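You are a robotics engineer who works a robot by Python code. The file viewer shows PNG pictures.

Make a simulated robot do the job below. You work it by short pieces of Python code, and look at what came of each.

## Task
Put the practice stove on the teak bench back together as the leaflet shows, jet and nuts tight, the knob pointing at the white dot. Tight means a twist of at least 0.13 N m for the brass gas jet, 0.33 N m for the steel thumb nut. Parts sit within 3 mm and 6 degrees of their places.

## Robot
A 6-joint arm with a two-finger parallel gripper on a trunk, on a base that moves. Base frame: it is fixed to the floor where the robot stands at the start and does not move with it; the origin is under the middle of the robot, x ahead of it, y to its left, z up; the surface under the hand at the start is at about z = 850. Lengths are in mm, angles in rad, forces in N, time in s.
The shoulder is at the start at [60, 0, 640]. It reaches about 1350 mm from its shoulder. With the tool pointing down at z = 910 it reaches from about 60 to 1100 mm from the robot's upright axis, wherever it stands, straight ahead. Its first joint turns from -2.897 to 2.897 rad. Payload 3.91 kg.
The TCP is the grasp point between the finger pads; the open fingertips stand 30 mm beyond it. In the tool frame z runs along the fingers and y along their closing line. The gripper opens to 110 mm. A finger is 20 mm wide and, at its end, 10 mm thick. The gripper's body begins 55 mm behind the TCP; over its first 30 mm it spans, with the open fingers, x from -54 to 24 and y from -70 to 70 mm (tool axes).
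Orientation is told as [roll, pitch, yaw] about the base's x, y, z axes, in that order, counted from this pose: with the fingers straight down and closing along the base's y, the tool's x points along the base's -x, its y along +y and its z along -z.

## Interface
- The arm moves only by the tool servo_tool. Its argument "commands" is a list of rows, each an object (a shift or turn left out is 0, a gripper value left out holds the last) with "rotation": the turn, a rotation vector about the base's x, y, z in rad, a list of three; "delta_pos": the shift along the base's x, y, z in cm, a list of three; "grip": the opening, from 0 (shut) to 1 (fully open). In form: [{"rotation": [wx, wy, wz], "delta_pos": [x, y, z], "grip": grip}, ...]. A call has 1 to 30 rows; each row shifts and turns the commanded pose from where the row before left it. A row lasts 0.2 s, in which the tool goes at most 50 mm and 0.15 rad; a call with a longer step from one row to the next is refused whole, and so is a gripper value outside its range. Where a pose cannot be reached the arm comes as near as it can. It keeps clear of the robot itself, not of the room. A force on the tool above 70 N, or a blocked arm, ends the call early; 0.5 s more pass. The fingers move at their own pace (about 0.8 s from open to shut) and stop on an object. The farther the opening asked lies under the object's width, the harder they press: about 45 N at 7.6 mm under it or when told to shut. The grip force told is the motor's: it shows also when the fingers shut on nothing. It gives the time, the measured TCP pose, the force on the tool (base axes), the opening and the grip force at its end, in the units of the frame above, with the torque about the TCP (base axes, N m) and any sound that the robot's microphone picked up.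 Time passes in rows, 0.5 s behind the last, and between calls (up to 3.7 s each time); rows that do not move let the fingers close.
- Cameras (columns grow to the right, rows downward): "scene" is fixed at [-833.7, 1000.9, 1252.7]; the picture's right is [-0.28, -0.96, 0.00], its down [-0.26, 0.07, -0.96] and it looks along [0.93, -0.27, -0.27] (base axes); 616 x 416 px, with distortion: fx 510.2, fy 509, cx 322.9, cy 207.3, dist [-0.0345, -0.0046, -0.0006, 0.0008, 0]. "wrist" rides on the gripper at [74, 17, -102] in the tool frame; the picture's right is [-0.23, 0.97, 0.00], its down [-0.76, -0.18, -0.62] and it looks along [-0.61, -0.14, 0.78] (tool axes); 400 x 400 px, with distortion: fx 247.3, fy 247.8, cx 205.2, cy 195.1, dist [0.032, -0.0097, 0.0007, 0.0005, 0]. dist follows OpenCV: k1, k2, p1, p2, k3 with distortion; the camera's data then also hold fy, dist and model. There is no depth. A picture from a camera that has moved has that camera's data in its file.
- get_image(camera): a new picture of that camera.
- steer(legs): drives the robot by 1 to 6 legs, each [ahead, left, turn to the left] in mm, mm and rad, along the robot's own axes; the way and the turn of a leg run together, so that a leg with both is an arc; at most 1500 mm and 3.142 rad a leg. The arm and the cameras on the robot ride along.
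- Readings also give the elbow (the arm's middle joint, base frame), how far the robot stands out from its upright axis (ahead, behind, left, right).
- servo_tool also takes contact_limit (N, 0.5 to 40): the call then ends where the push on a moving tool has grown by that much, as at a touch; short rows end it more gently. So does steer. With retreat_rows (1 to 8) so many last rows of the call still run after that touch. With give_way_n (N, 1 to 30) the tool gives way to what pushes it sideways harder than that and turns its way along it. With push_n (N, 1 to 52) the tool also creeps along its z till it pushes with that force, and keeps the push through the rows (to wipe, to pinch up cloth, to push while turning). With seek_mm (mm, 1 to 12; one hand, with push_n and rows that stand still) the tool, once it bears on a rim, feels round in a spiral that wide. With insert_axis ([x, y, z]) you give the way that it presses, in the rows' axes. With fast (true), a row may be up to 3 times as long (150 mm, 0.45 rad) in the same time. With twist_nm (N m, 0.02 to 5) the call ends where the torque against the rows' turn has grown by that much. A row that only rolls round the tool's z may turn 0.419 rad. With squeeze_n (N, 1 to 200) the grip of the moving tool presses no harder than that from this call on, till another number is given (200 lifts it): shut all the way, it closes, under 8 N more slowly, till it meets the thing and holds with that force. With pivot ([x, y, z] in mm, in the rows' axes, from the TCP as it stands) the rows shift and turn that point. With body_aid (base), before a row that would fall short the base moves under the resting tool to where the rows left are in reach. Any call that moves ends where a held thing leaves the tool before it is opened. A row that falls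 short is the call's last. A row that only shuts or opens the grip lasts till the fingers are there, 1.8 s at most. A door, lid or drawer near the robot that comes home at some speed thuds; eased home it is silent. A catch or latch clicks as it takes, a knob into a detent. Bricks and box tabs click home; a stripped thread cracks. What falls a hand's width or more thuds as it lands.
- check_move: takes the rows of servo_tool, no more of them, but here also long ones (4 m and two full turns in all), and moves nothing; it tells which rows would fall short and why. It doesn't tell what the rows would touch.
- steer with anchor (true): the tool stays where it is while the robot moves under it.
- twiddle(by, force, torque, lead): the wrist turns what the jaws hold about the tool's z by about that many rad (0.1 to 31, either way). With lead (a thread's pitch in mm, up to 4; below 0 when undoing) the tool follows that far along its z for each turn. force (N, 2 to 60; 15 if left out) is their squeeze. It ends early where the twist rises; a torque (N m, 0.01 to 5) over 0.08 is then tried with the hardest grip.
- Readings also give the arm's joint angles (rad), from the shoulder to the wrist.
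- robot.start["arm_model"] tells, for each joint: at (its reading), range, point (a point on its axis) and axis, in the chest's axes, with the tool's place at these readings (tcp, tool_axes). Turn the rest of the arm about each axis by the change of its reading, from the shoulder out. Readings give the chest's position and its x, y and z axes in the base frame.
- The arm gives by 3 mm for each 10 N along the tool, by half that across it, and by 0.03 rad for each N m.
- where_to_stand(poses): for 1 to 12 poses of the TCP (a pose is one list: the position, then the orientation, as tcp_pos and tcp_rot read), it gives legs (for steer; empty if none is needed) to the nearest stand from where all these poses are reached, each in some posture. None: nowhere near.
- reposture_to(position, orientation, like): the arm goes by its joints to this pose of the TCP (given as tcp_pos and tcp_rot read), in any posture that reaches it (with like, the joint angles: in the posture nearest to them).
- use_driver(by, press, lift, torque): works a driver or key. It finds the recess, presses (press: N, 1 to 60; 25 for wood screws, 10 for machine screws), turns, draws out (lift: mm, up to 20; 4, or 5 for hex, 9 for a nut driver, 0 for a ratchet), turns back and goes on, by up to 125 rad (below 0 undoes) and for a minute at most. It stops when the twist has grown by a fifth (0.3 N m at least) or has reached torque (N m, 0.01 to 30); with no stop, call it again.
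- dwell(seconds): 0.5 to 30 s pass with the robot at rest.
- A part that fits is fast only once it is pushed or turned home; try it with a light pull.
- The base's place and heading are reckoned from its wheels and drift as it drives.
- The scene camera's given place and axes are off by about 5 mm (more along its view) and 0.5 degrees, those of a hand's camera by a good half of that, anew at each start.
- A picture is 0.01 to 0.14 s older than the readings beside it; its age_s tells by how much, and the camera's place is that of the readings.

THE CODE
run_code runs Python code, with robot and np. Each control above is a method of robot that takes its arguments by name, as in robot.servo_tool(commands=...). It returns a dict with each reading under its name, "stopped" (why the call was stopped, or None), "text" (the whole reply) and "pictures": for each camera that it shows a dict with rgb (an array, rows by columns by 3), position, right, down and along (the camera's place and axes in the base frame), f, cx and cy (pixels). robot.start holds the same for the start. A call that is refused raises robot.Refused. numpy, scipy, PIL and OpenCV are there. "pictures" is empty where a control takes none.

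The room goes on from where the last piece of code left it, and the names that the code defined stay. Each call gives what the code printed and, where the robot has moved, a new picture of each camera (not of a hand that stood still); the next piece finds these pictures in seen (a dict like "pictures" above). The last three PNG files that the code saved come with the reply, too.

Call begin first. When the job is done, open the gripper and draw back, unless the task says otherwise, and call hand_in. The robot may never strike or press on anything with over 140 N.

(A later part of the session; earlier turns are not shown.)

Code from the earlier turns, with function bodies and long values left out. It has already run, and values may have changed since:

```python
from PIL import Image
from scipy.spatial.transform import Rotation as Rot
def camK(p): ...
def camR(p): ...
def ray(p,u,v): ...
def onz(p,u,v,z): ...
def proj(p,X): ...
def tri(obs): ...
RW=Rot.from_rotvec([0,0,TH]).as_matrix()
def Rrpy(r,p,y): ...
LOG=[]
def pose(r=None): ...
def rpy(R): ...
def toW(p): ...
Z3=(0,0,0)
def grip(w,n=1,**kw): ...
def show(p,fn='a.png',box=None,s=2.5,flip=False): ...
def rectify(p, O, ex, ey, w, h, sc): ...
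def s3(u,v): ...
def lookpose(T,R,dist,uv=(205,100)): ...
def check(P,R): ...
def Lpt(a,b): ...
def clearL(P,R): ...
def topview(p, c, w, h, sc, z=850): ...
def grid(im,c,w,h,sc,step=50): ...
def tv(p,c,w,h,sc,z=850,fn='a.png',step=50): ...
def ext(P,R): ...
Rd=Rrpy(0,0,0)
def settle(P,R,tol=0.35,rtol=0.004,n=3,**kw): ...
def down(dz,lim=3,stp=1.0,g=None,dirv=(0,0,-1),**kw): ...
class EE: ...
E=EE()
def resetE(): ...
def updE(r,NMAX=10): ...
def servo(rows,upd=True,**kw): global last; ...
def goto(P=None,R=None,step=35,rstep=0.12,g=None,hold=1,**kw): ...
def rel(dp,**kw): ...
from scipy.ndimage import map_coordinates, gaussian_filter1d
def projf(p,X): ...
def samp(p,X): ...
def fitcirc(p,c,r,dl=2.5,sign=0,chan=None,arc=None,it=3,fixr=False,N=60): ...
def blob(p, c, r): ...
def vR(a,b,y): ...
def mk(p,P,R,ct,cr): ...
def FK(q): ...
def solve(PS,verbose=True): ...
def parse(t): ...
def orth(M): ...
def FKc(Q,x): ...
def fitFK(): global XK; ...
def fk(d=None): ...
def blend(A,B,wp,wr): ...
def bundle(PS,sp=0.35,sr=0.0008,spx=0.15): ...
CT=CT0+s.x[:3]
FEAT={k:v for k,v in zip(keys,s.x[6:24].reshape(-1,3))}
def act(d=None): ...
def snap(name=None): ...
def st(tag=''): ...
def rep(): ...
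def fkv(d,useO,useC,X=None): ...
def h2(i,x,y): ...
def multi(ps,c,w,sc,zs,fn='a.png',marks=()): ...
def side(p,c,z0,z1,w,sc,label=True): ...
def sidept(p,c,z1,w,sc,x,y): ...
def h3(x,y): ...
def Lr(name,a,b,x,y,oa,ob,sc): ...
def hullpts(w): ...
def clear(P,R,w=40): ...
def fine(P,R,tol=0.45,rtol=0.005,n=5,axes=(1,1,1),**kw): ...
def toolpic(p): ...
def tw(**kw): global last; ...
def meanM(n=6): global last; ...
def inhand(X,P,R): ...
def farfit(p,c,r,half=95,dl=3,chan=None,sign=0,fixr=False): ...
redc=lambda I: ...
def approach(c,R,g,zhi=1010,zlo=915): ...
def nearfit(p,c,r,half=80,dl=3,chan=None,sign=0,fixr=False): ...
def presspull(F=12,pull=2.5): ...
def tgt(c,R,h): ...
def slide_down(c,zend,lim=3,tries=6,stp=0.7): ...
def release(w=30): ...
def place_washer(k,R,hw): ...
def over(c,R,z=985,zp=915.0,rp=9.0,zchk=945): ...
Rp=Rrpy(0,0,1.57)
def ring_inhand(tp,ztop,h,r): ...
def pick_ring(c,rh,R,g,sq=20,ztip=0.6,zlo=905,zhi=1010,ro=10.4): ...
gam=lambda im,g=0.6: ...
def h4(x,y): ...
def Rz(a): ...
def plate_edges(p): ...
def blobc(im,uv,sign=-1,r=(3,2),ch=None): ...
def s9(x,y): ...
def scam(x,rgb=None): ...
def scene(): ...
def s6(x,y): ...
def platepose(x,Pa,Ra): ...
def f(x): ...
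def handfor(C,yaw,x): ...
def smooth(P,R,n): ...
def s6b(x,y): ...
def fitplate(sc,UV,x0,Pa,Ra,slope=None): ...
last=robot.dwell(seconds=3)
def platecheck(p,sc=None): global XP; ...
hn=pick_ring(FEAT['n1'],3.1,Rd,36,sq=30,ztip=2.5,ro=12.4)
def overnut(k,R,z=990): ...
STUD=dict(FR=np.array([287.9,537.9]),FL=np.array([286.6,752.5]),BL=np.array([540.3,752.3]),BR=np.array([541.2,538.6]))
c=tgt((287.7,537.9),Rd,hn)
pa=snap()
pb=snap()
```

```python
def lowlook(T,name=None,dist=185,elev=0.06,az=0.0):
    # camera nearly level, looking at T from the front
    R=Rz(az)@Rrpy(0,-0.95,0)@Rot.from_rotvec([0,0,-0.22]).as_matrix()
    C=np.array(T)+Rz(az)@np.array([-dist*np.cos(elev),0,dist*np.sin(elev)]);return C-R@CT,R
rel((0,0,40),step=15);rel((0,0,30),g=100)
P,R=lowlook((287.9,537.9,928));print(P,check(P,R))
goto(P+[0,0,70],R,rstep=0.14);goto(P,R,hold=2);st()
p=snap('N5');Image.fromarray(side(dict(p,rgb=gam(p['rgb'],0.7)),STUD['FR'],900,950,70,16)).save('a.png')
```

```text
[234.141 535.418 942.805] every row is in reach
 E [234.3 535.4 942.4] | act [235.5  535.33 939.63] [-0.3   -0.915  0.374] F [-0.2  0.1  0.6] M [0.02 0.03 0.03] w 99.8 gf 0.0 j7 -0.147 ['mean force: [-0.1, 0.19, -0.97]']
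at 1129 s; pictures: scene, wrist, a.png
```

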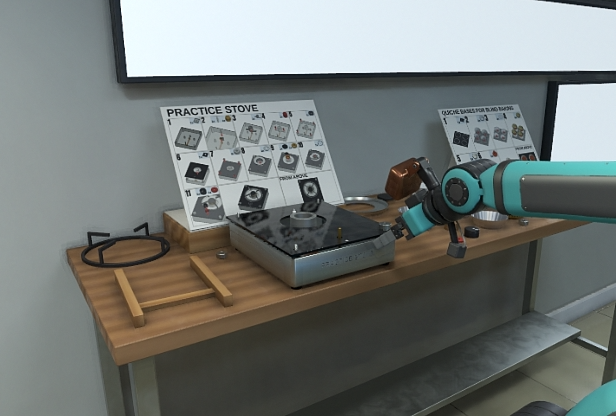

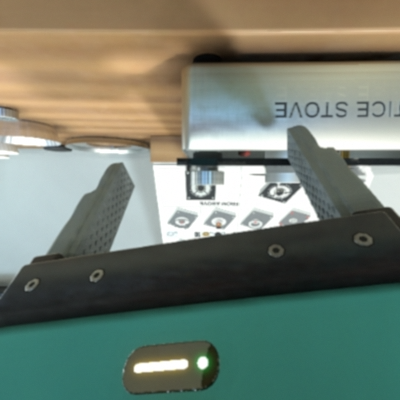

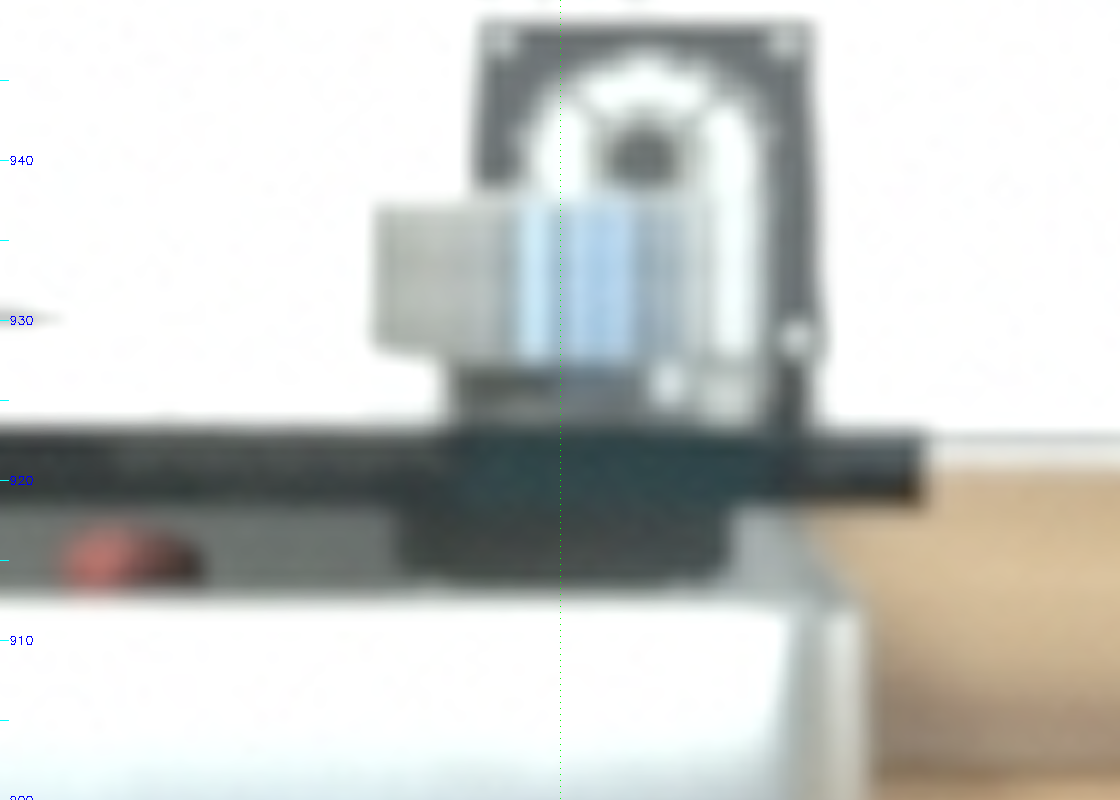

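```python
rel((-25,0,0),step=10);rel((0,0,90));goto((330,400,1030),Rd,rstep=0.14)
def pick_nut(c,R,**kw):
    h=pick_ring(c,3.1,R,36,sq=30,ztip=2.5,ro=11.9,**kw);return h
def seat_nut(k,R,hn):
    c=tgt(STUD[k],R,hn)
    goto((E.P[0],E.P[1],974),None);print(fine((*c,972),R,axes=(1,1,0.3)))
    down(13,lim=2.5,stp=0.5);st('down')
    for i in range(3):
        if act()[0][2]<962.8: break
        P=act()[0];e=np.array([c[0]-P[0],c[1]-P[1],0]);servo([(e*0.7,Z3,None),(Z3,Z3,None)],upd=False);down(P[2]-958.5,lim=3,stp=0.5,upd=False);st('retry')
    if act()[0][2]>962.8:
        servo([(Z3,Z3,None)]*5,push_n=8,seek_mm=2.5);st('seek')
    show(snap(),'b.png',box=(150,100,260,210),s=5)
    return act()[0][2]<962.8
hn=pick_nut(FEAT['n2'],Rd)
tp=toolpic(snap());f=nearfit(tp,(hn[0],hn[1],hn[2]),11.6,half=50,dl=2,fixr=True);print(f['c'],f['inl'])
```

```text
hole [405.77 297.13 861.81] 3.24 1.0
touch E [407.1 298.5 881.2] | act [405.77 297.2  880.92] [0.002 0.    0.005] F [-0.1  0.7  0.5] M [ 0.02 -0.02 -0.02] w 35.8 gf 0.0 j7 -0.435 ["stopped in row 16: the force on the tool changed by as much as was asked; the commanded pose now lies on the row's line, as far along as the tool got"]
grip E [407.  298.4 883. ] | act [406.66 297.23 882.5 ] [ 0.    -0.002  0.005] F [-0.1  0.8 -1. ] M [0.02 0.02 0.  ] w 22.4 gf 26.5 j7 -0.435 ['mean force: [-0.2, 0.07, -0.07]']
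far [ -0.44   0.28 -19.78] 0.91 near [  0.17   0.02 -31.59] 0.95
in hand [ -0.11    0.138 -19.777] w 22.4
[ -1.969   0.657 -19.777] 0.9
at 1148 s; pictures: scene, wrist, h.png
```

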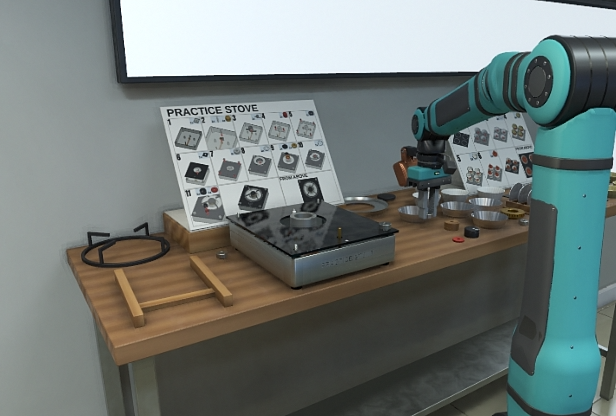

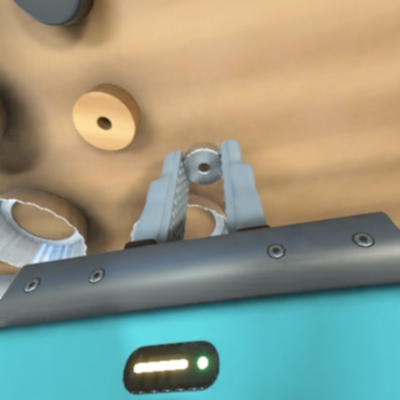

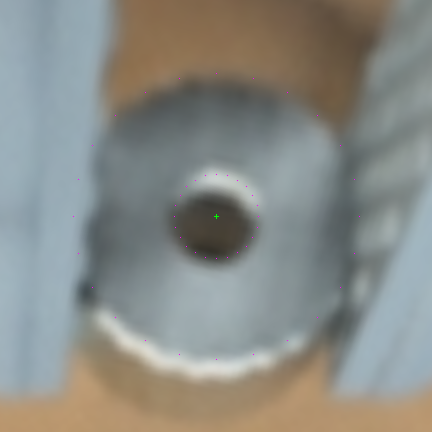

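```python
hn[0]-=0.5
overnut('FL',Rd);ok=seat_nut('FL',Rd,hn);print(ok)
```

```text
{'leaf': 221.2, 'wall': 364.4, 'bodyz': 992.0}
[ 1.42 -0.24 -0.39]
down E [288.3 753.6 967.3] | act [287.7  751.37 967.99] [ 0.     0.001 -0.003] F [-0.1 -3.1 -1.2] M [-0.08  0.04  0.05] w 22.4 gf 27.1 j7 0.525 ["stopped in row 11: the force on the tool changed by as much as was asked; the commanded pose now lies on the row's line, as far along as the tool got"]
retry E [287.9 754.3 965.3] | act [287.56 752.06 965.01] [-0.001  0.003 -0.003] F [-0.2 -3.3 -1. ] M [-0.09  0.06  0.  ] w 22.4 gf 26.6 j7 0.525 ["stopped in row 8: the force on the tool changed by as much as was asked; the commanded pose now lies on the row's line, as far along as the tool got"]
retry E [287.7 754.5 963. ] | act [287.53 752.07 962.95] [ 0.     0.001 -0.003] F [-0.9 -2.7 -0.9] M [-0.08  0.01 -0.02] w 22.4 gf 26.2 j7 0.525 ["stopped in row 9: the force on the tool changed by as much as was asked; the commanded pose now lies on the row's line, as far along as the tool got"]
retry E [287.5 754.8 963.2] | act [287.04 751.83 962.92] [ 0.002 -0.    -0.003] F [ 0.6 -1.6 -0.8] M [-0.02 -0.07  0.03] w 22.4 gf 26.7 j7 0.525 ["stopped in row 4: the force on the tool changed by as much as was asked; the commanded pose now lies on the row's line, as far along as the tool got"]
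seek E [287.4 751.8 961.5] | act [287.64 750.98 961.9 ] [ 0.008  0.013 -0.003] F [-4.2  3.2  0.7] M [0.06 0.06 0.  ] w 22.4 gf 26.6 j7 0.515 ['mean force: [2.28, -1.67, 7.2]', 'the tool went since the first touch: [1.2, -0.5, 0.1]', 'stopped in row 5: it sank and bears again, or is held from two sides; the commanded pose is now the measured one']
True
at 1173 s; pictures: scene, wrist, a.png, b.png
```

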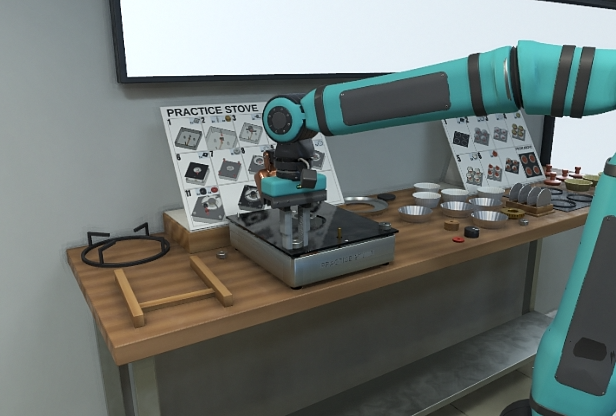

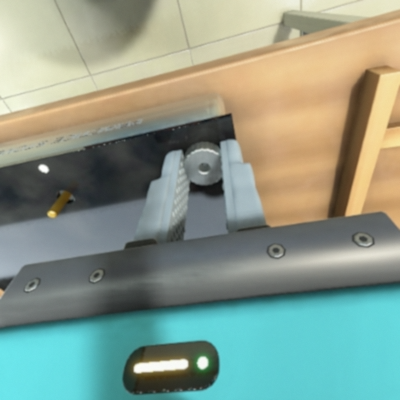

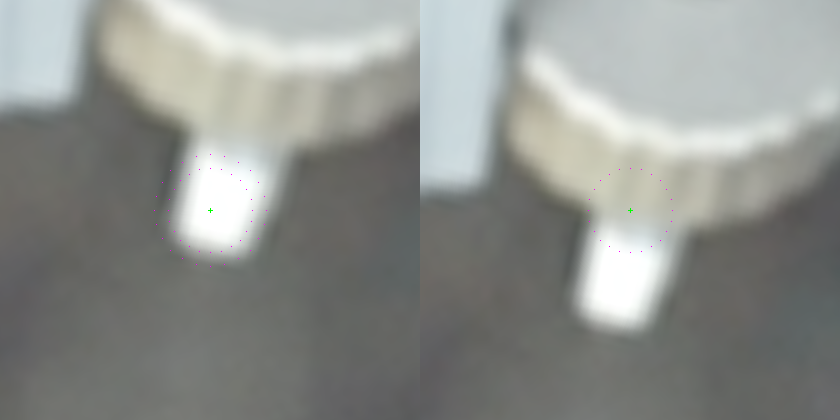

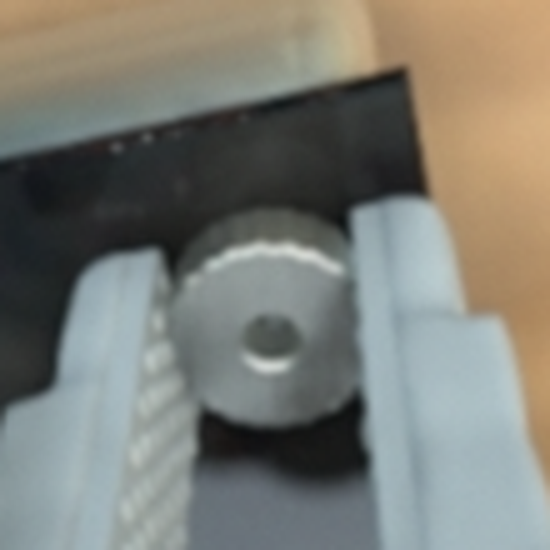

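```python
STUD['FL']=np.array([286.8,751.9])
def start_thread(n=12):
    Ra=act()[1];y=rpy(Ra)[2];w=Rot.from_matrix(Rrpy(0,0,y)@Ra.T).as_rotvec()
    servo([(Z3,w/2,None)]*2+[(Z3,Z3,None)],push_n=4)
    servo([(Z3,(0,0,-0.125),None)]*n,push_n=4,twist_nm=0.3);st('start')
    grip(33);resetE()
start_thread()
goto(None,Rd,rstep=0.14);print(fine((*STUD['FL'],960.3),Rd))
for i in range(3):
    tw(by=20,force=30,torque=0.43,lead=1.0)
    if last['stopped']: break
    goto(None,Rd,rstep=0.14);fine((*STUD['FL'],max(957,act()[0][2])),Rd)
pb=snap();Image.fromarray(np.hstack([side(q,STUD['FL'],915,950,40,12) for q in (pb,)])).save('a.png')
```

```text
start E [287.3 752.7 961. ] | act [287.59 752.02 961.11] [-0.003 -0.001 -1.5  ] F [-5.1  2.1  2.8] M [0.17 0.19 0.03] w 22.4 gf 27.1 j7 2.021 []
[ 0.52 -0.1  -0.39]
 E [287.8 752.6 956.1] | act [287.39 752.07 956.56] [ 0.003  0.011 -2.123] F [-1.  -0.4  0.4] M [-0.01 -0.01 -0.01] w 82.7 gf 0.1 j7 2.644 ['mean force: [-0.5, -0.62, -0.07]', 'fingers rolled: 17.802', 'strokes: 7']
 E [286.7 752.3 956.9] | act [287.07 751.42 956.62] [0.001 0.005 0.439] F [-0.1  0.4 -0.3] M [ 0.02 -0.01  0.  ] w 37.5 gf 0.1 j7 0.082 ['mean force: [-0.23, 0.03, 0.1]', 'fingers rolled: 2.112', 'strokes: 4', 'stopped: the twist at the wrist rose to the torque asked for']
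at 1282 s; pictures: scene, wrist, a.png
```

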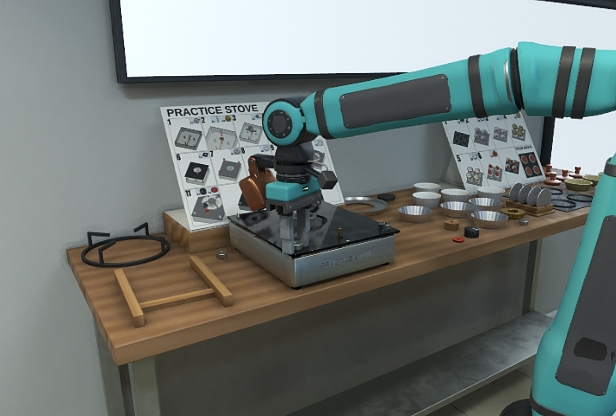

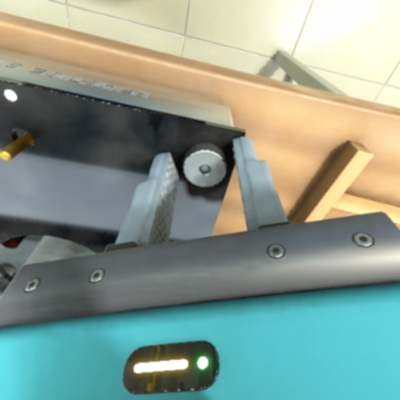

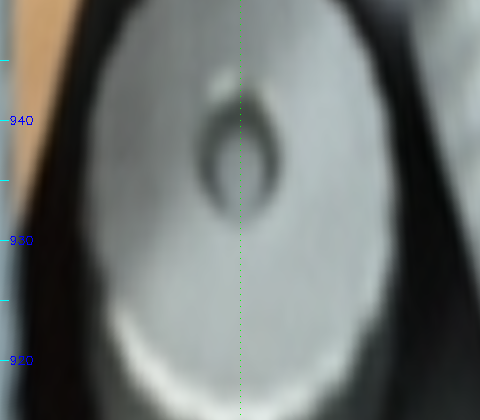

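```python
rel((0,0,40),step=15);goto((400,812,1020),Rd,g=36)
for y in np.arange(1.3,3.4,0.2): print(round(y,1),clear((*STUD['BL'],956),Rrpy(0,0,y),36)['leaf'],end='; ')
X,e=tri([h4(165,233),h4(251,901)]);print(X,e,clear((X[0],X[1],882),Rp,36))
goto((480,812,1020),Rp,rstep=0.14)
hn=pick_nut((X[0],X[1],861.8),Rp);hn[0]-=0.5
```

```text
1.3 8.2; 1.5 12.7; 1.7 12.4; 1.9 11.8; 2.1 12.2; 2.3 13.7; 2.5 16.1; 2.7 19.4; 2.9 23.4; 3.1 22.0; 3.3 18.2; [507.536 808.228 863.868] [array([0.7, 0.5]), array([-1.1, -0.6])] {'leaf': 5.4, 'wall': 180.4, 'bodyz': 918.0}
hole [509.43 809.01 861.8 ] 3.51 1.0
touch E [510.8 811.3 880.9] | act [510.37 808.75 880.74] [0.006 0.    1.573] F [-2.  -1.1  1.7] M [ 0.02 -0.02 -0.03] w 35.5 gf 0.0 j7 -1.143 ["stopped in row 15: the force on the tool changed by as much as was asked; the commanded pose now lies on the row's line, as far along as the tool got"]
grip E [509.8 810.5 882.8] | act [510.   809.32 883.36] [-0.003 -0.001  1.566] F [ 0.2 -0.5 -0.1] M [ 0.03  0.01 -0.03] w 23.6 gf 26.0 j7 -1.134 ['mean force: [0.1, -0.06, -0.03]']
far [  0.55  -0.1  -20.82] 0.95 near [  0.95  -0.13 -32.62] 1.0
in hand [  0.762  -0.117 -20.823] w 23.6
at 1301 s; pictures: scene, wrist, h.png
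```

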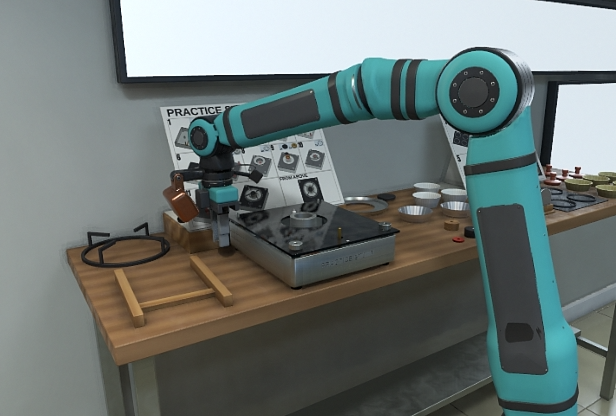

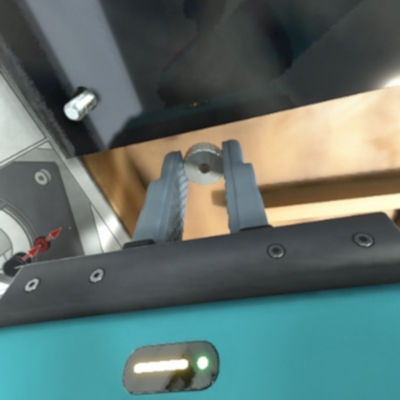

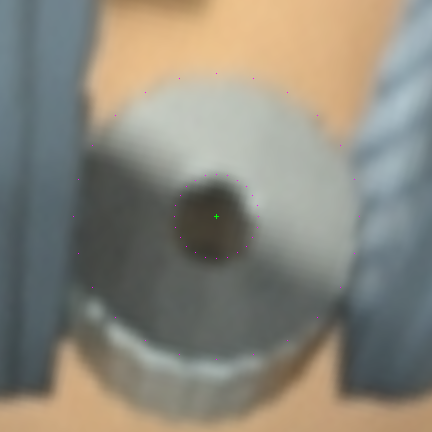

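```python
rel((-10,0,50));goto((500,790,1020),None);R3=Rrpy(0,0,3.05)
goto((510,752,1020),R3,rstep=0.14)
def seat_nut(k,R,hn):
    c=tgt(STUD[k],R,hn)
    goto((E.P[0],E.P[1],975),None);print(fine((*c,973),R,axes=(1,1,0.3)))
    down(13,lim=2.5,stp=0.5);st('down')
    for i in range(3):
        if act()[0][2]<963.5: break
        F=RW.T@np.array(last['force']);P=act()[0]
        e=np.array([c[0]-P[0],c[1]-P[1],0])*0.6 if np.hypot(*F[:2])<1.8 else np.r_[F[:2],0]*0.15
        servo([(e,Z3,None),(Z3,Z3,None)],upd=False);down(P[2]-959,lim=3,stp=0.5,upd=False);st('retry')
    servo([(Z3,Z3,None)]*5,push_n=8,seek_mm=2.5) if act()[0][2]>963.5 else servo([(Z3,Z3,None)]*6,push_n=6)
    st('push')
    show(snap(),'b.png',box=(150,100,260,210),s=5)
    return act()[0][2]<963.5
overnut('BL',R3);ok=seat_nut('BL',R3,hn);print(ok)
```

```text
{'leaf': 22.3, 'wall': 118.1, 'bodyz': 992.0}
[-0.38 -0.69  0.96]
down E [541.1 753.4 967.3] | act [541.03 751.56 968.35] [ 0.007 -0.005  3.055] F [-0.3  0.  -0.6] M [ 0.01 -0.    0.02] w 23.6 gf 26.3 j7 -2.719 ["stopped in row 13: the force on the tool changed by as much as was asked; the commanded pose now lies on the row's line, as far along as the tool got"]
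retry E [540.8 753.8 962.4] | act [540.17 752.31 962.95] [ 0.007 -0.004  3.055] F [ 2.2 -1.3  1.3] M [-0.03 -0.03 -0.01] w 23.6 gf 26.0 j7 -2.717 ["stopped in row 15: the force on the tool changed by as much as was asked; the commanded pose now lies on the row's line, as far along as the tool got"]
push E [541.2 752.8 962.4] | act [540.37 752.38 962.95] [ 0.006 -0.002  3.054] F [ 4.1 -2.   5.5] M [-0.02 -0.06  0.  ] w 23.6 gf 25.8 j7 -2.716 ['mean force: [3.01, -0.73, 4.37]']
True
at 1321 s; pictures: scene, wrist, a.png, b.png
```

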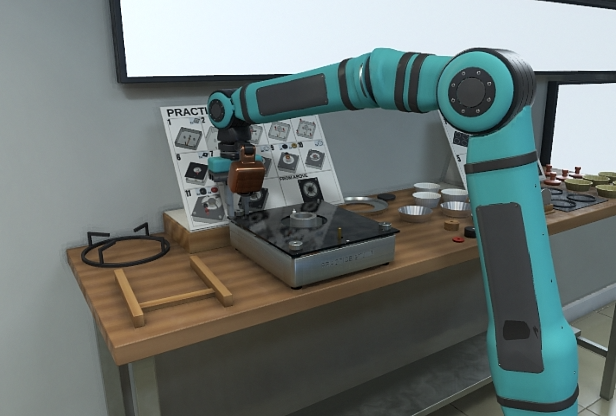

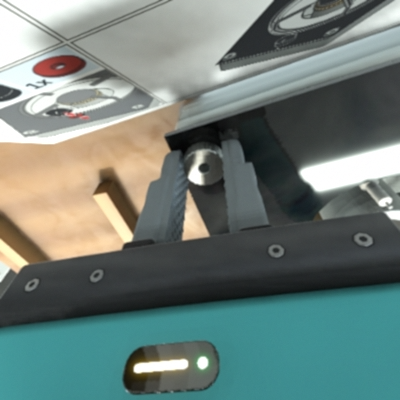

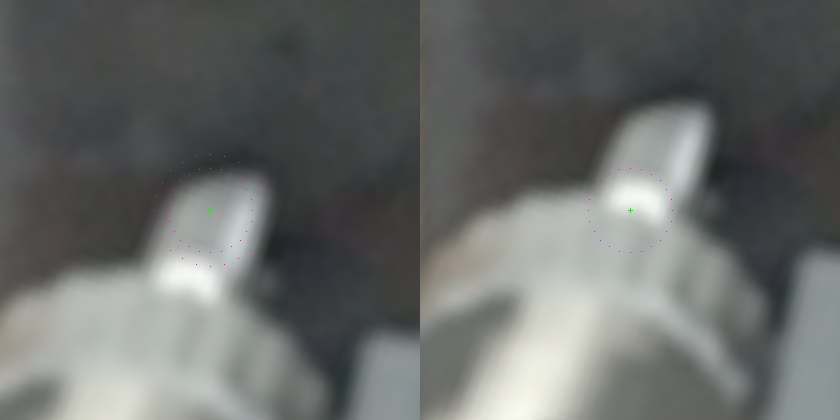

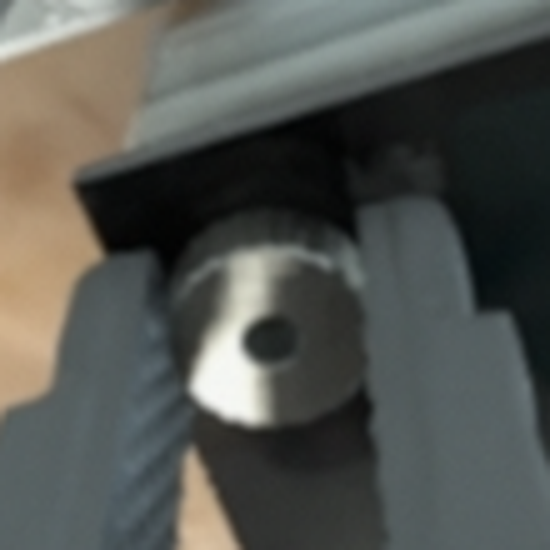

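```python
def strokes(k,y0,y1,z,nmax,sq=30,tq=0.2,zmin=957.2):
    tot=0
    for i in range(nmax):
        goto(None,Rrpy(0,0,y0),rstep=0.14);fine((*STUD[k],z),Rrpy(0,0,y0),tol=0.7,rtol=0.008,n=3)
        grip(0,squeeze_n=sq);ya=last['joint angles'][-1];w=last['width']
        n=int(np.ceil((y0-y1)/0.14))
        servo([((0,0,-0.2*(y0-y1)/n),(0,0,(y1-y0)/n),None)]*n,twist_nm=tq,upd=False)
        stp=last['stopped'];tot+=last['joint angles'][-1]-ya
        print(i,'tot',round(tot,2),'w',w,'z',act()[0][2].round(1),'F',(RW.T@np.array(last['force'])).round(1),'Mz',last['moment'][2],stp, 'heard' in last['text'] and last.get('heard'))
        grip(33);resetE();z=max(zmin,z-0.32)
        if stp: break
    return z,stp
start_thread(12)
z,stp=strokes('BL',3.05,1.55,961.3,16)
```

```text
start E [541.  752.8 962. ] | act [539.93 752.3  962.49] [-0.004  0.001  1.558] F [ 1.8 -1.   2.9] M [-0.03 -0.02  0.01] w 23.5 gf 25.8 j7 -1.22 []
0 tot 1.5 w 23.2 z 961.8 F [ 2.3 -1.8  1.6] Mz 0.03 None False
1 tot 3.0 w 23.2 z 960.5 F [-2.1  0.2 -0.1] Mz 0.02 None False
2 tot 4.51 w 22.6 z 959.9 F [-1.9  0.   0.1] Mz 0.0 None False
3 tot 6.01 w 22.3 z 959.7 F [-3.3  0.   0.2] Mz 0.02 None False
4 tot 7.52 w 22.4 z 960.4 F [ 2.6 -2.6  0.4] Mz 0.04 None False
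5 tot 9.01 w 22.3 z 959.0 F [ 1.9 -2.4 -0.9] Mz 0.0 None False
6 tot 10.51 w 22.5 z 958.1 F [-2.1 -0.2 -0.3] Mz 0.0 None False
7 tot 12.02 w 22.7 z 959.3 F [-3.  -0.5  0.4] Mz 0.0 None False
8 tot 13.52 w 22.8 z 957.9 F [-2.5  0.3  0.8] Mz -0.02 None False
9 tot 15.02 w 22.5 z 958.2 F [-4.3 -0.6  0.1] Mz 0.0 None False
10 tot 16.52 w 22.6 z 957.5 F [ 3.2  4.1 -0.6] Mz 0.16 None False
11 tot 17.63 w 22.7 z 957.4 F [-1.5  0.1  0.5] Mz -0.07 stopped in row 9: the torque grew by the amount asked; the commanded pose is now the measured one False
at 1424 s; pictures: scene, wrist
```

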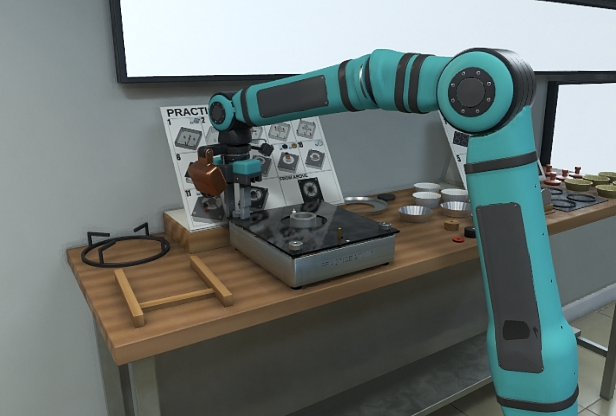

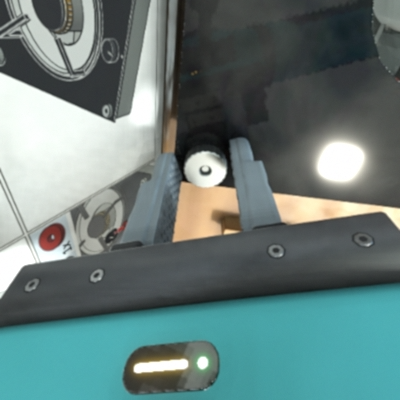

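```python
def tighten(k,y0,goal=0.45,z=957.3,stepr=0.05,nmax=26):
    goto(None,Rrpy(0,0,y0),rstep=0.14);fine((*STUD[k],z),Rrpy(0,0,y0),tol=0.6,rtol=0.008,n=3)
    grip(0,squeeze_n=30);grip(0,squeeze_n=200);ja=last['joint angles'][-1];out=[];hit=0
    for i in range(nmax):
        servo([(Z3,(0,0,-stepr),None)],upd=False);m=last['moment'][2];out.append((round(last['joint angles'][-1]-ja,2),m))
        if 'heard' in last: print(last['heard'])
        hit=hit+1 if m>goal else 0
        if hit>=2 or m>goal+0.08: break
    print(out,last['width']);servo([(Z3,(0,0,0.01),None)],upd=False);grip(33);resetE();return out[-1][1]
tighten('BL',3.0)
```

```text
[(0.04, 0.1), (0.1, -0.01), (0.15, -0.05), (0.19, 0.1), (0.24, 0.25), (0.29, 0.28), (0.34, 0.3), (0.39, 0.22), (0.44, 0.25), (0.49, 0.27), (0.54, 0.26), (0.59, 0.31), (0.64, 0.19), (0.69, 0.38), (0.74, 0.15), (0.79, 0.29), (0.84, 0.3), (0.89, 0.32), (0.94, 0.33), (0.99, 0.3), (1.03, 0.27), (1.09, 0.35), (1.13, 0.38), (1.18, 0.35), (1.25, 0.12), (1.29, 0.25)] 22.3
at 1445 s; pictures: scene, wrist
```

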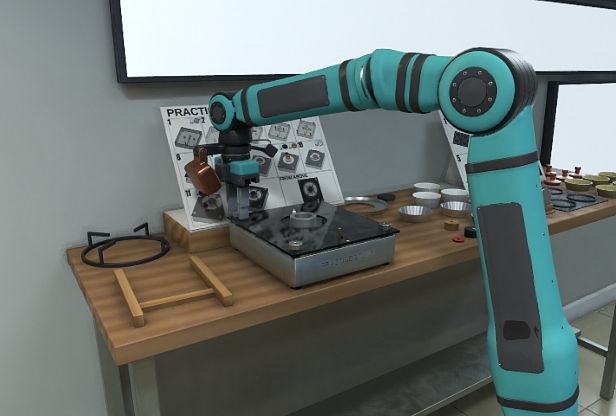

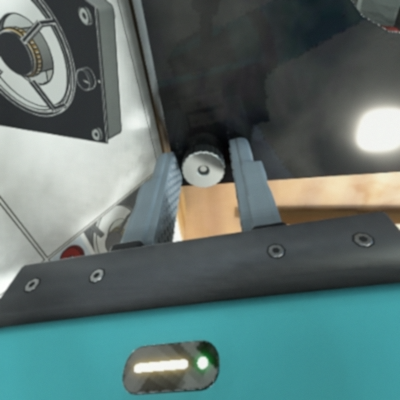

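```python
def tight2(k,y0,y1,tq=0.43,z=957.3,r=0.06):
    goto(None,Rrpy(0,0,y0),rstep=0.14);fine((*STUD[k],z),Rrpy(0,0,y0),tol=0.6,rtol=0.008,n=3)
    grip(0,squeeze_n=30);grip(0,squeeze_n=200);F,M=meanM(3);ja=last['joint angles'][-1];w=last['width']
    n=int((y0-y1)/r)
    servo([(Z3,(0,0,-r),None)]*n,twist_nm=float(tq-M[2]),upd=False);stp=last['stopped']
    print('M0',M[2],'w',w,last['width'],'turned',round(last['joint angles'][-1]-ja,2),'Mz',last['moment'][2],stp,last.get('heard'))
    grip(33);resetE();return stp
for i in range(3):
    if tight2('BL',3.05,1.55): break
```

```text
M0 -0.037 w 23.4 23.4 turned 0.15 Mz -0.22 stopped in row 4: the torque grew by the amount asked; the commanded pose is now the measured one None
at 1454 s; pictures: scene, wrist
```

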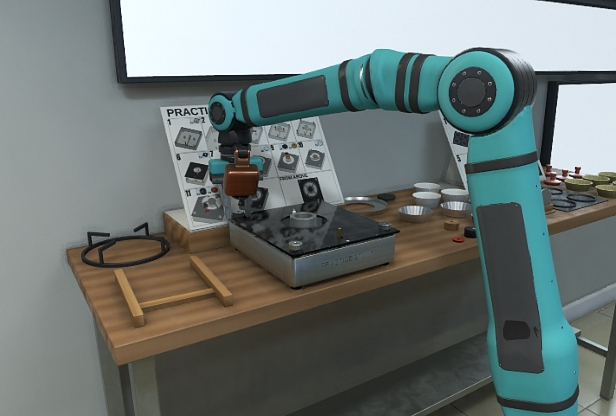

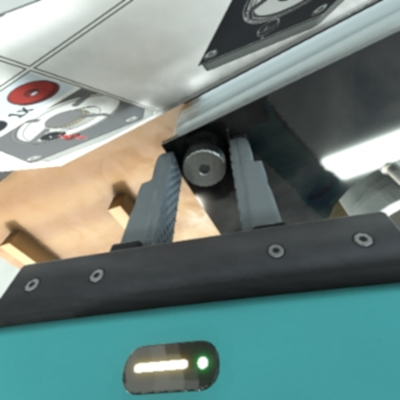

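```python
for i in range(2):
    if tight2('BL',3.05,1.55,tq=0.52,r=0.05): break
def holdtest(k,y0,z=957.3,n=12,stepr=0.012,lim=0.46):
    goto(None,Rrpy(0,0,y0),rstep=0.14);fine((*STUD[k],z),Rrpy(0,0,y0),tol=0.6,rtol=0.008,n=3)
    grip(0,squeeze_n=30);grip(0,squeeze_n=200);ja=last['joint angles'][-1];out=[]
    for i in range(n):
        servo([(Z3,(0,0,-stepr),None)],upd=False);m=last['moment'][2];out.append((round(last['joint angles'][-1]-ja,3),m,last['width']))
        if m>lim: break
    print(out,meanM(3)[1]);grip(33);resetE()
holdtest('BL',3.0)
```

```text
M0 0.037 w 22.7 22.2 turned 0.63 Mz -0.23 stopped in row 14: the torque grew by the amount asked; the commanded pose is now the measured one None
[(0.005, 0.42, 23.7), (0.012, 0.34, 23.7), (0.026, 0.41, 23.7), (0.038, 0.35, 23.7), (0.047, 0.37, 23.7), (0.059, 0.44, 23.7), (0.073, 0.47, 23.7)] [ 0.037 -0.016  0.18 ]
at 1475 s; pictures: scene, wrist
```

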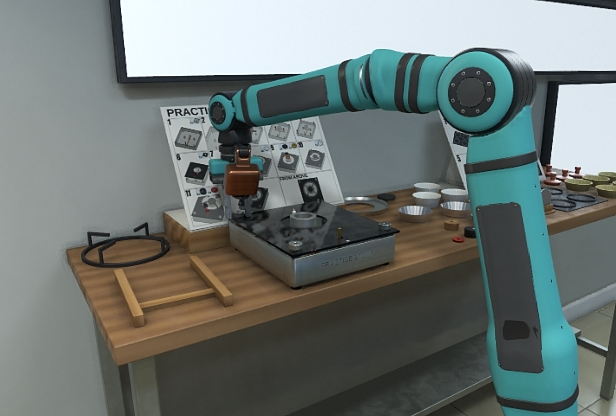

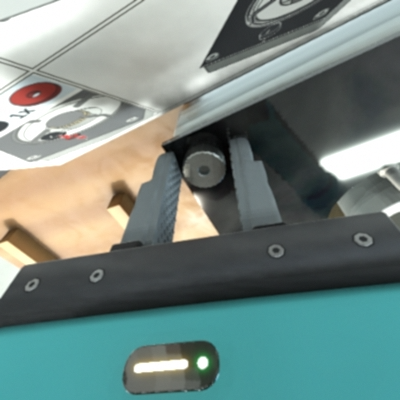

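```python
rel((0,0,40),step=15);goto((490,740,1030),None);goto((400,450,1030),Rrpy(0,0,1.2),rstep=0.14);goto((290,62,1030),Rd,rstep=0.14)
hn=pick_nut((290.2,62,861.8),Rd);hn[0]-=0.5
rel((0,0,120));goto((420,400,1030),Rrpy(0,0,1.3),rstep=0.14);R4=Rrpy(0,0,2.85);goto((490,538,1030),R4,rstep=0.14);st()
overnut('BR',R4);ok=seat_nut('BR',R4,hn);print(ok)
```

```text
hole [290.44  62.48 861.8 ] 3.29 1.0
touch E [290.1  63.8 880.8] | act [292.2   63.39 880.34] [ 0.002  0.    -0.003] F [0.  1.3 0.5] M [ 0.03 -0.   -0.02] w 36.1 gf 0.0 j7 -0.867 ["stopped in row 16: the force on the tool changed by as much as was asked; the commanded pose now lies on the row's line, as far along as the tool got"]
grip E [289.4  63.2 882.6] | act [289.58  62.89 882.09] [-0.004  0.003  0.002] F [0.1 0.2 0.5] M [-0.02 -0.02 -0.04] w 23.7 gf 26.1 j7 -0.873 ['mean force: [0.12, 0.11, -0.04]']
far [  0.4    0.28 -19.95] 0.91 near [  0.82   0.15 -31.75] 0.86
in hand [  0.59    0.223 -19.95 ] w 23.7
 E [ 490.1  538.  1030. ] | act [ 490.56  537.9  1030.83] [-0.002  0.002  2.849] F [ 0.2  0.2 -0.7] M [ 0.01 -0.04 -0.04] w 23.7 gf 25.8 j7 -2.834 []
{'leaf': 21.5, 'wall': 121.0, 'bodyz': 992.0}
[-0.98  1.16  1.29]
down E [541.3 539.6 964.8] | act [540.8  538.08 964.91] [-0.004  0.     2.847] F [ 2.   1.2 -0.8] M [ 0.03 -0.08  0.  ] w 23.7 gf 25.5 j7 -2.834 ["stopped in row 20: the force on the tool changed by as much as was asked; the commanded pose now lies on the row's line, as far along as the tool got"]
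retry E [541.6 539.8 960.4] | act [541.52 538.89 961.81] [ 0.    -0.001  2.847] F [-1.1 -2.1  0. ] M [-0.05  0.07  0.02] w 23.6 gf 25.4 j7 -2.831 ["stopped in row 7: the force on the tool changed by as much as was asked; the commanded pose now lies on the row's line, as far along as the tool got"]
push E [542.2 538.6 960.4] | act [541.73 538.9  961.81] [-0.     0.     2.849] F [-0.7 -3.4  4.4] M [-0.08  0.02  0.  ] w 23.6 gf 25.6 j7 -2.833 ['mean force: [-0.03, -2.5, 4.94]']
True
at 1520 s; pictures: scene, wrist, h.png, a.png, b.png
```

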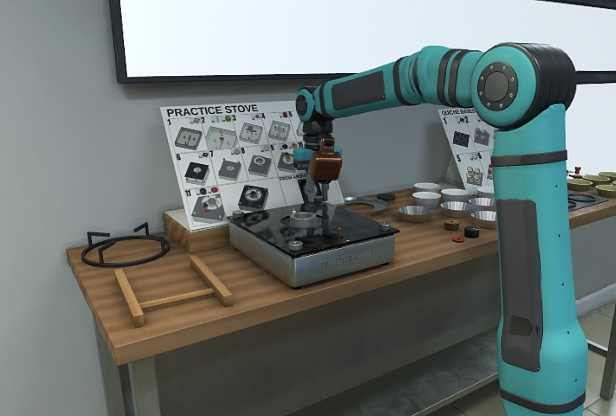

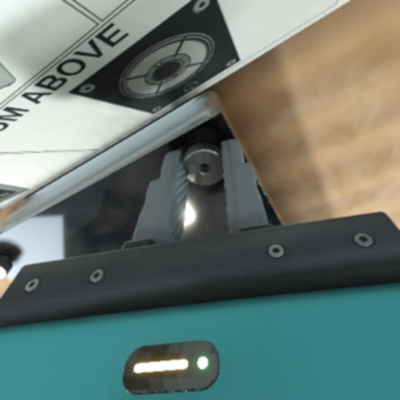

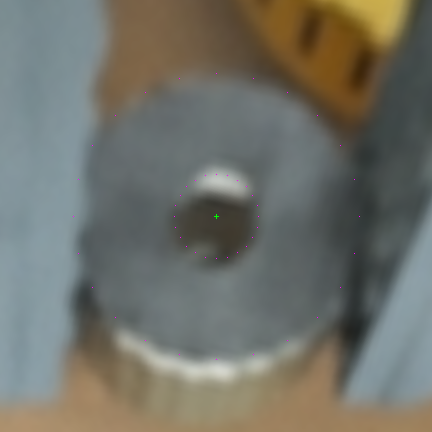

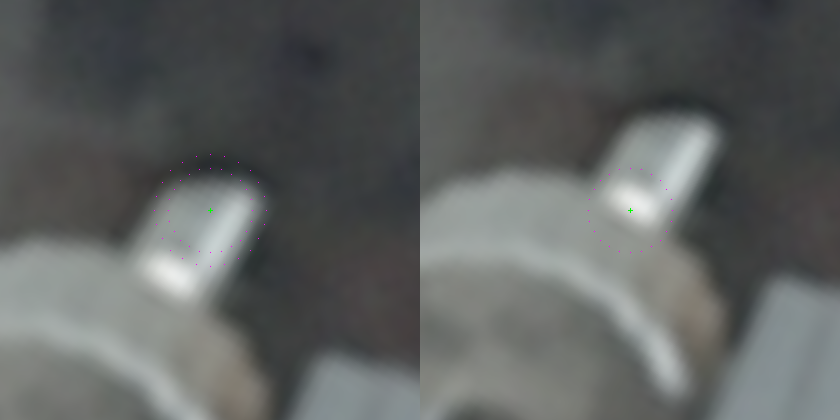

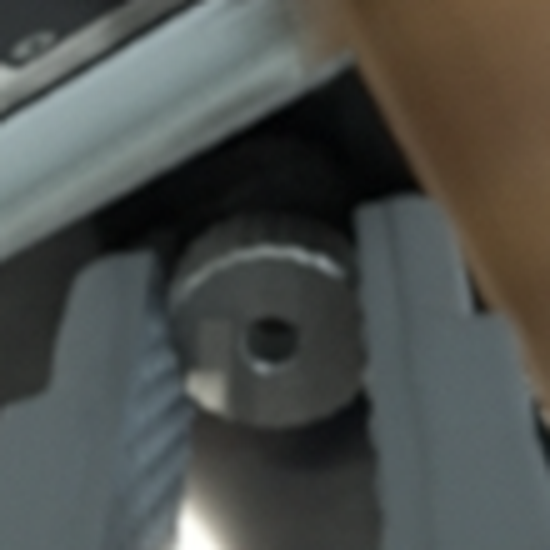

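```python
start_thread(10)
z,stp=strokes('BR',2.85,1.55,961.0,18)
if stp:
    for i in range(4):
        if tight2('BR',2.85,1.55,tq=0.52,r=0.05): break
    holdtest('BR',2.8)
```

```text
start E [541.9 538.5 960.2] | act [541.49 538.69 961.73] [ 0.001 -0.     1.606] F [-1.6 -2.3  2.7] M [ 0.   -0.02  0.  ] w 23.6 gf 25.9 j7 -1.59 []
0 tot 1.3 w 23.5 z 960.5 F [ 1.1  0.8 -0.1] Mz 0.05 None False
1 tot 2.6 w 22.2 z 960.9 F [-2.7  2.8  0.2] Mz 0.02 None False
2 tot 3.9 w 23.7 z 960.2 F [3.  1.4 0.5] Mz -0.02 None False
3 tot 5.19 w 23.7 z 960.1 F [2.4 1.1 1.1] Mz 0.03 None False
4 tot 6.49 w 22.4 z 958.7 F [1.7 2.1 0.2] Mz -0.02 None False
5 tot 7.79 w 23.8 z 959.7 F [1.6 5.6 1.2] Mz 0.02 None False
6 tot 9.08 w 23.6 z 959.6 F [-2.4 -1.8  1.3] Mz -0.01 None False
7 tot 10.38 w 22.5 z 958.4 F [-5.1 -0.4 -0.1] Mz 0.01 None False
8 tot 11.68 w 23.7 z 958.4 F [-1.4 -1.4  0.4] Mz -0.02 None False
9 tot 12.98 w 23.6 z 958.5 F [-3.   1.1  0.2] Mz 0.01 None False
10 tot 14.29 w 22.8 z 957.8 F [-2.6  2.3  0.3] Mz -0.03 None False
11 tot 15.59 w 23.9 z 957.8 F [ 0.2 -2.   0.7] Mz 0.0 None False
12 tot 16.9 w 23.6 z 957.0 F [0.8 1.1 1.6] Mz 0.03 None False
13 tot 18.07 w 23.6 z 957.4 F [3.8 1.7 0.7] Mz -0.04 stopped in row 10: the torque grew by the amount asked; the commanded pose is now the measured one False
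M0 -0.047 w 23.1 22.2 turned 1.28 Mz 0.16 None None
M0 -0.013 w 23.7 23.8 turned 0.13 Mz -0.43 stopped in row 4: the torque grew by the amount asked; the commanded pose is now the measured one None
[(0.0, 0.19, 23.4), (0.009, 0.28, 23.4), (0.021, 0.35, 23.4), (0.032, 0.35, 23.4), (0.04, 0.29, 23.4), (0.058, 0.33, 23.7), (0.067, 0.3, 23.7), (0.077, 0.37, 23.7), (0.096, 0.24, 23.7), (0.103, 0.32, 23.7), (0.121, 0.38, 23.7), (0.129, 0.31, 23.7)] [ 0.003 -0.022  0.14 ]
at 1674 s; pictures: scene, wrist
```

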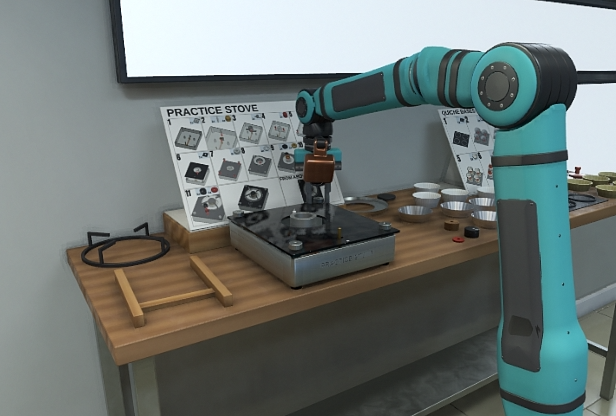

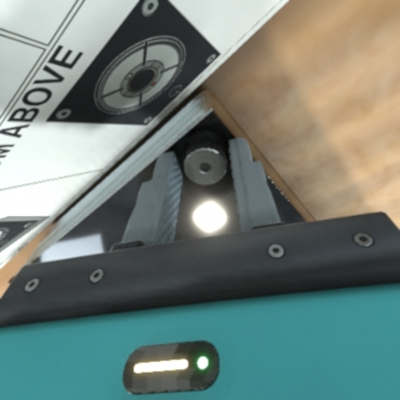

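```python
def knurl(p,c,z=936.8):
    f=fitcirc(p,(c[0],c[1],z),11.6,dl=2,N=90,fixr=True);cc=f['c']
    v=cc[:2]-p['position'][:2];a0=np.arctan2(v[1],v[0])+np.pi
    a=a0+np.radians(np.arange(-70,70,0.25));rr=np.arange(9.5,13.5,0.1)
    X=cc+np.stack([np.cos(a)[None]*rr[:,None],np.sin(a)[None]*rr[:,None],0*a[None]*rr[:,None]],-1)
    top=samp(p,X)[0]
    zz=np.arange(0,-9,-0.2);X=cc+np.stack(np.broadcast_arrays(11.7*np.cos(a)[None],11.7*np.sin(a)[None],zz[:,None]),-1);sd=samp(p,X)[0]
    im=np.vstack([top,sd]);g=im.mean(-1);g=g-gaussian_filter1d(g,30,axis=1)
    return a,g,im,cc
def kphase(A,B):
    out=[]
    for N in range(16,48):
        za=(A[1]*np.hanning(len(A[0]))*np.exp(-1j*N*A[0])).sum(1);zb=(B[1]*np.hanning(len(B[0]))*np.exp(-1j*N*B[0])).sum(1)
        x=(zb*za.conj()).sum();out.append((abs(x),N,np.degrees(-np.angle(x)/N)))
    return [(N,round(d,2),int(m**.5)) for m,N,d in sorted(out)[::-1][:3]]
def kview(k,y):
    goto(None,Rrpy(0,0,y),rstep=0.14);fine((*STUD[k],957.5),Rrpy(0,0,y),tol=0.6,rtol=0.006,n=3);return knurl(snap(),STUD[k])
K1=kview('BR',1.7)
holdtest('BR',2.8,n=7,stepr=0.016,lim=0.55)
K2=kview('BR',1.7);print(kphase(K1,K2),K1[3],K2[3])
Image.fromarray(np.vstack([gam(np.clip(K[2],0,255).astype(np.uint8)) for K in(K1,K2)])).resize((1120,680),Image.LANCZOS).save('a.png')
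```

```text
[(0.005, 0.32, 23.3), (0.023, 0.44, 23.3), (0.039, 0.36, 23.3), (0.053, 0.43, 23.3), (0.068, 0.46, 23.3), (0.08, 0.46, 23.3), (0.101, 0.32, 23.3)] [-0.023 -0.048  0.123]
[(22, np.float64(-1.86), 3753), (21, np.float64(-2.4), 3645), (23, np.float64(-1.65), 3321)] [540.847 537.933 936.8  ] [542.467 538.998 936.8  ]
at 1693 s; pictures: scene, wrist, a.png
```

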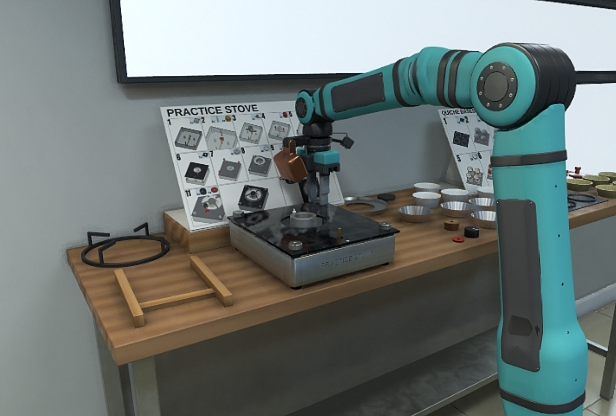

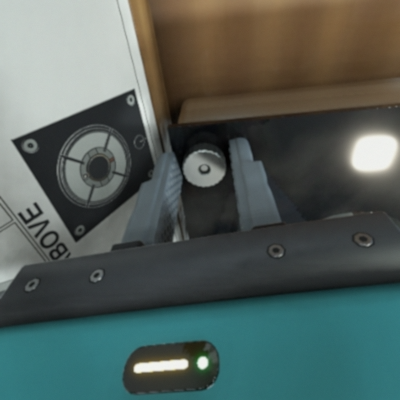

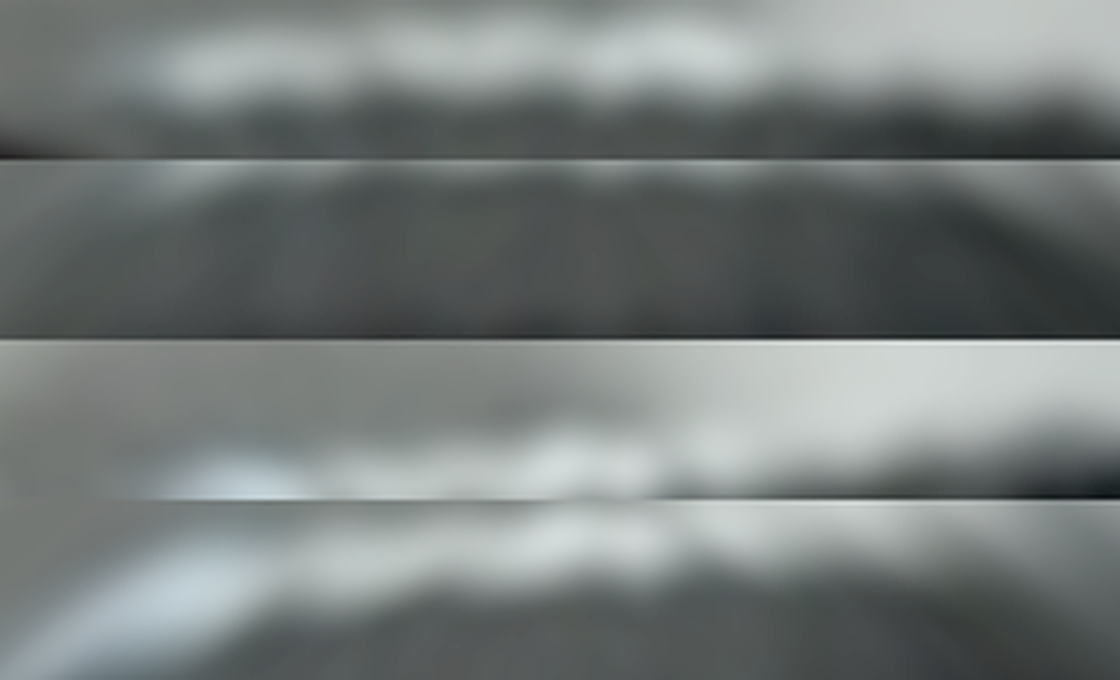

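```python
rel((0,0,40),step=15);goto((490,538,1030),None);goto((*STUD['FR'],1030),Rrpy(0,0,0.6),rstep=0.14)
for k in('FR','FL'):
    goto((*STUD[k],1010),Rrpy(0,0,0.6),g=34);goto((*STUD[k],975),None);fine((*STUD[k],975),Rrpy(0,0,0.6));goto((E.P[0],E.P[1],958),None,step=3,contact_limit=3);assert not last['stopped']
    for i in range(4):
        if tight2(k,0.6,-0.9,tq=0.52,r=0.05): break
    holdtest(k,0.5,n=8,stepr=0.016,lim=0.5)
    rel((0,0,50),step=15)
```

```text
M0 0.017 w 23.9 22.2 turned 0.82 Mz -0.31 stopped in row 19: the torque grew by the amount asked; the commanded pose is now the measured one None
[(0.004, 0.4, 22.4), (0.019, 0.46, 22.4), (0.033, 0.42, 22.4), (0.047, 0.53, 22.4)] [-0.024  0.022  0.18 ]
M0 -0.03 w 22.7 22.1 turned 0.4 Mz -0.27 stopped in row 10: the torque grew by the amount asked; the commanded pose is now the measured one None
[(0.004, 0.15, 23.6), (0.026, 0.19, 23.6), (0.04, 0.13, 23.6), (0.054, 0.15, 23.4), (0.07, 0.09, 23.4), (0.086, 0.09, 23.3), (0.105, 0.03, 23.2), (0.124, 0.02, 23.1)] [ 0.007 -0.052  0.02 ]
at 1752 s; pictures: scene, wrist
```

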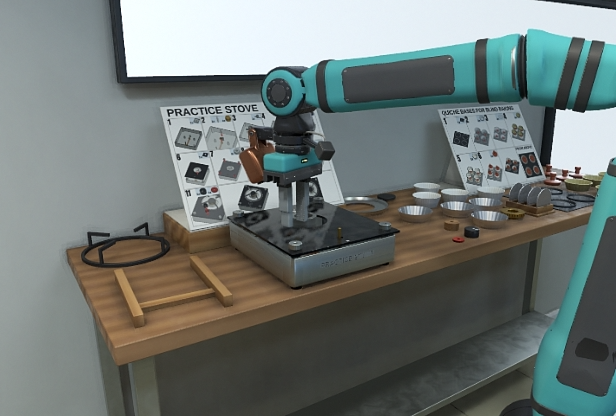

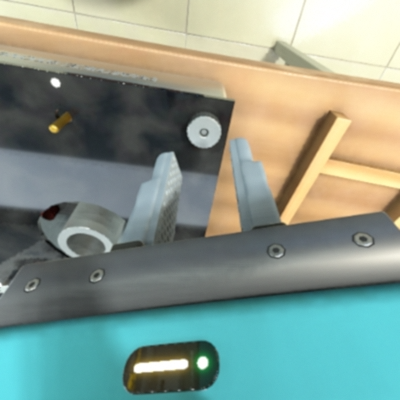

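```python
k='FL';goto((*STUD[k],975),None);fine((*STUD[k],975),Rrpy(0,0,0.2));goto((E.P[0],E.P[1],958),None,step=3,contact_limit=3);assert not last['stopped']
holdtest(k,0.22,n=10,stepr=0.016,lim=0.5)
rel((0,0,50),step=15)
print([l for t in LOG for l in t.split('\n') if l.startswith('heard')])
```

```text
[(0.002, 0.2, 22.1), (0.019, 0.29, 22.1), (0.032, 0.36, 22.1), (0.047, 0.38, 22.1), (0.061, 0.41, 22.2), (0.077, 0.43, 22.2), (0.093, 0.45, 22.2), (0.115, 0.23, 22.2), (0.126, 0.45, 22.2), (0.147, 0.34, 22.2)] [ 0.03  -0.035  0.147]
['heard: snap', 'heard: snap', 'heard: snap']
at 1772 s; pictures: scene, wrist
```

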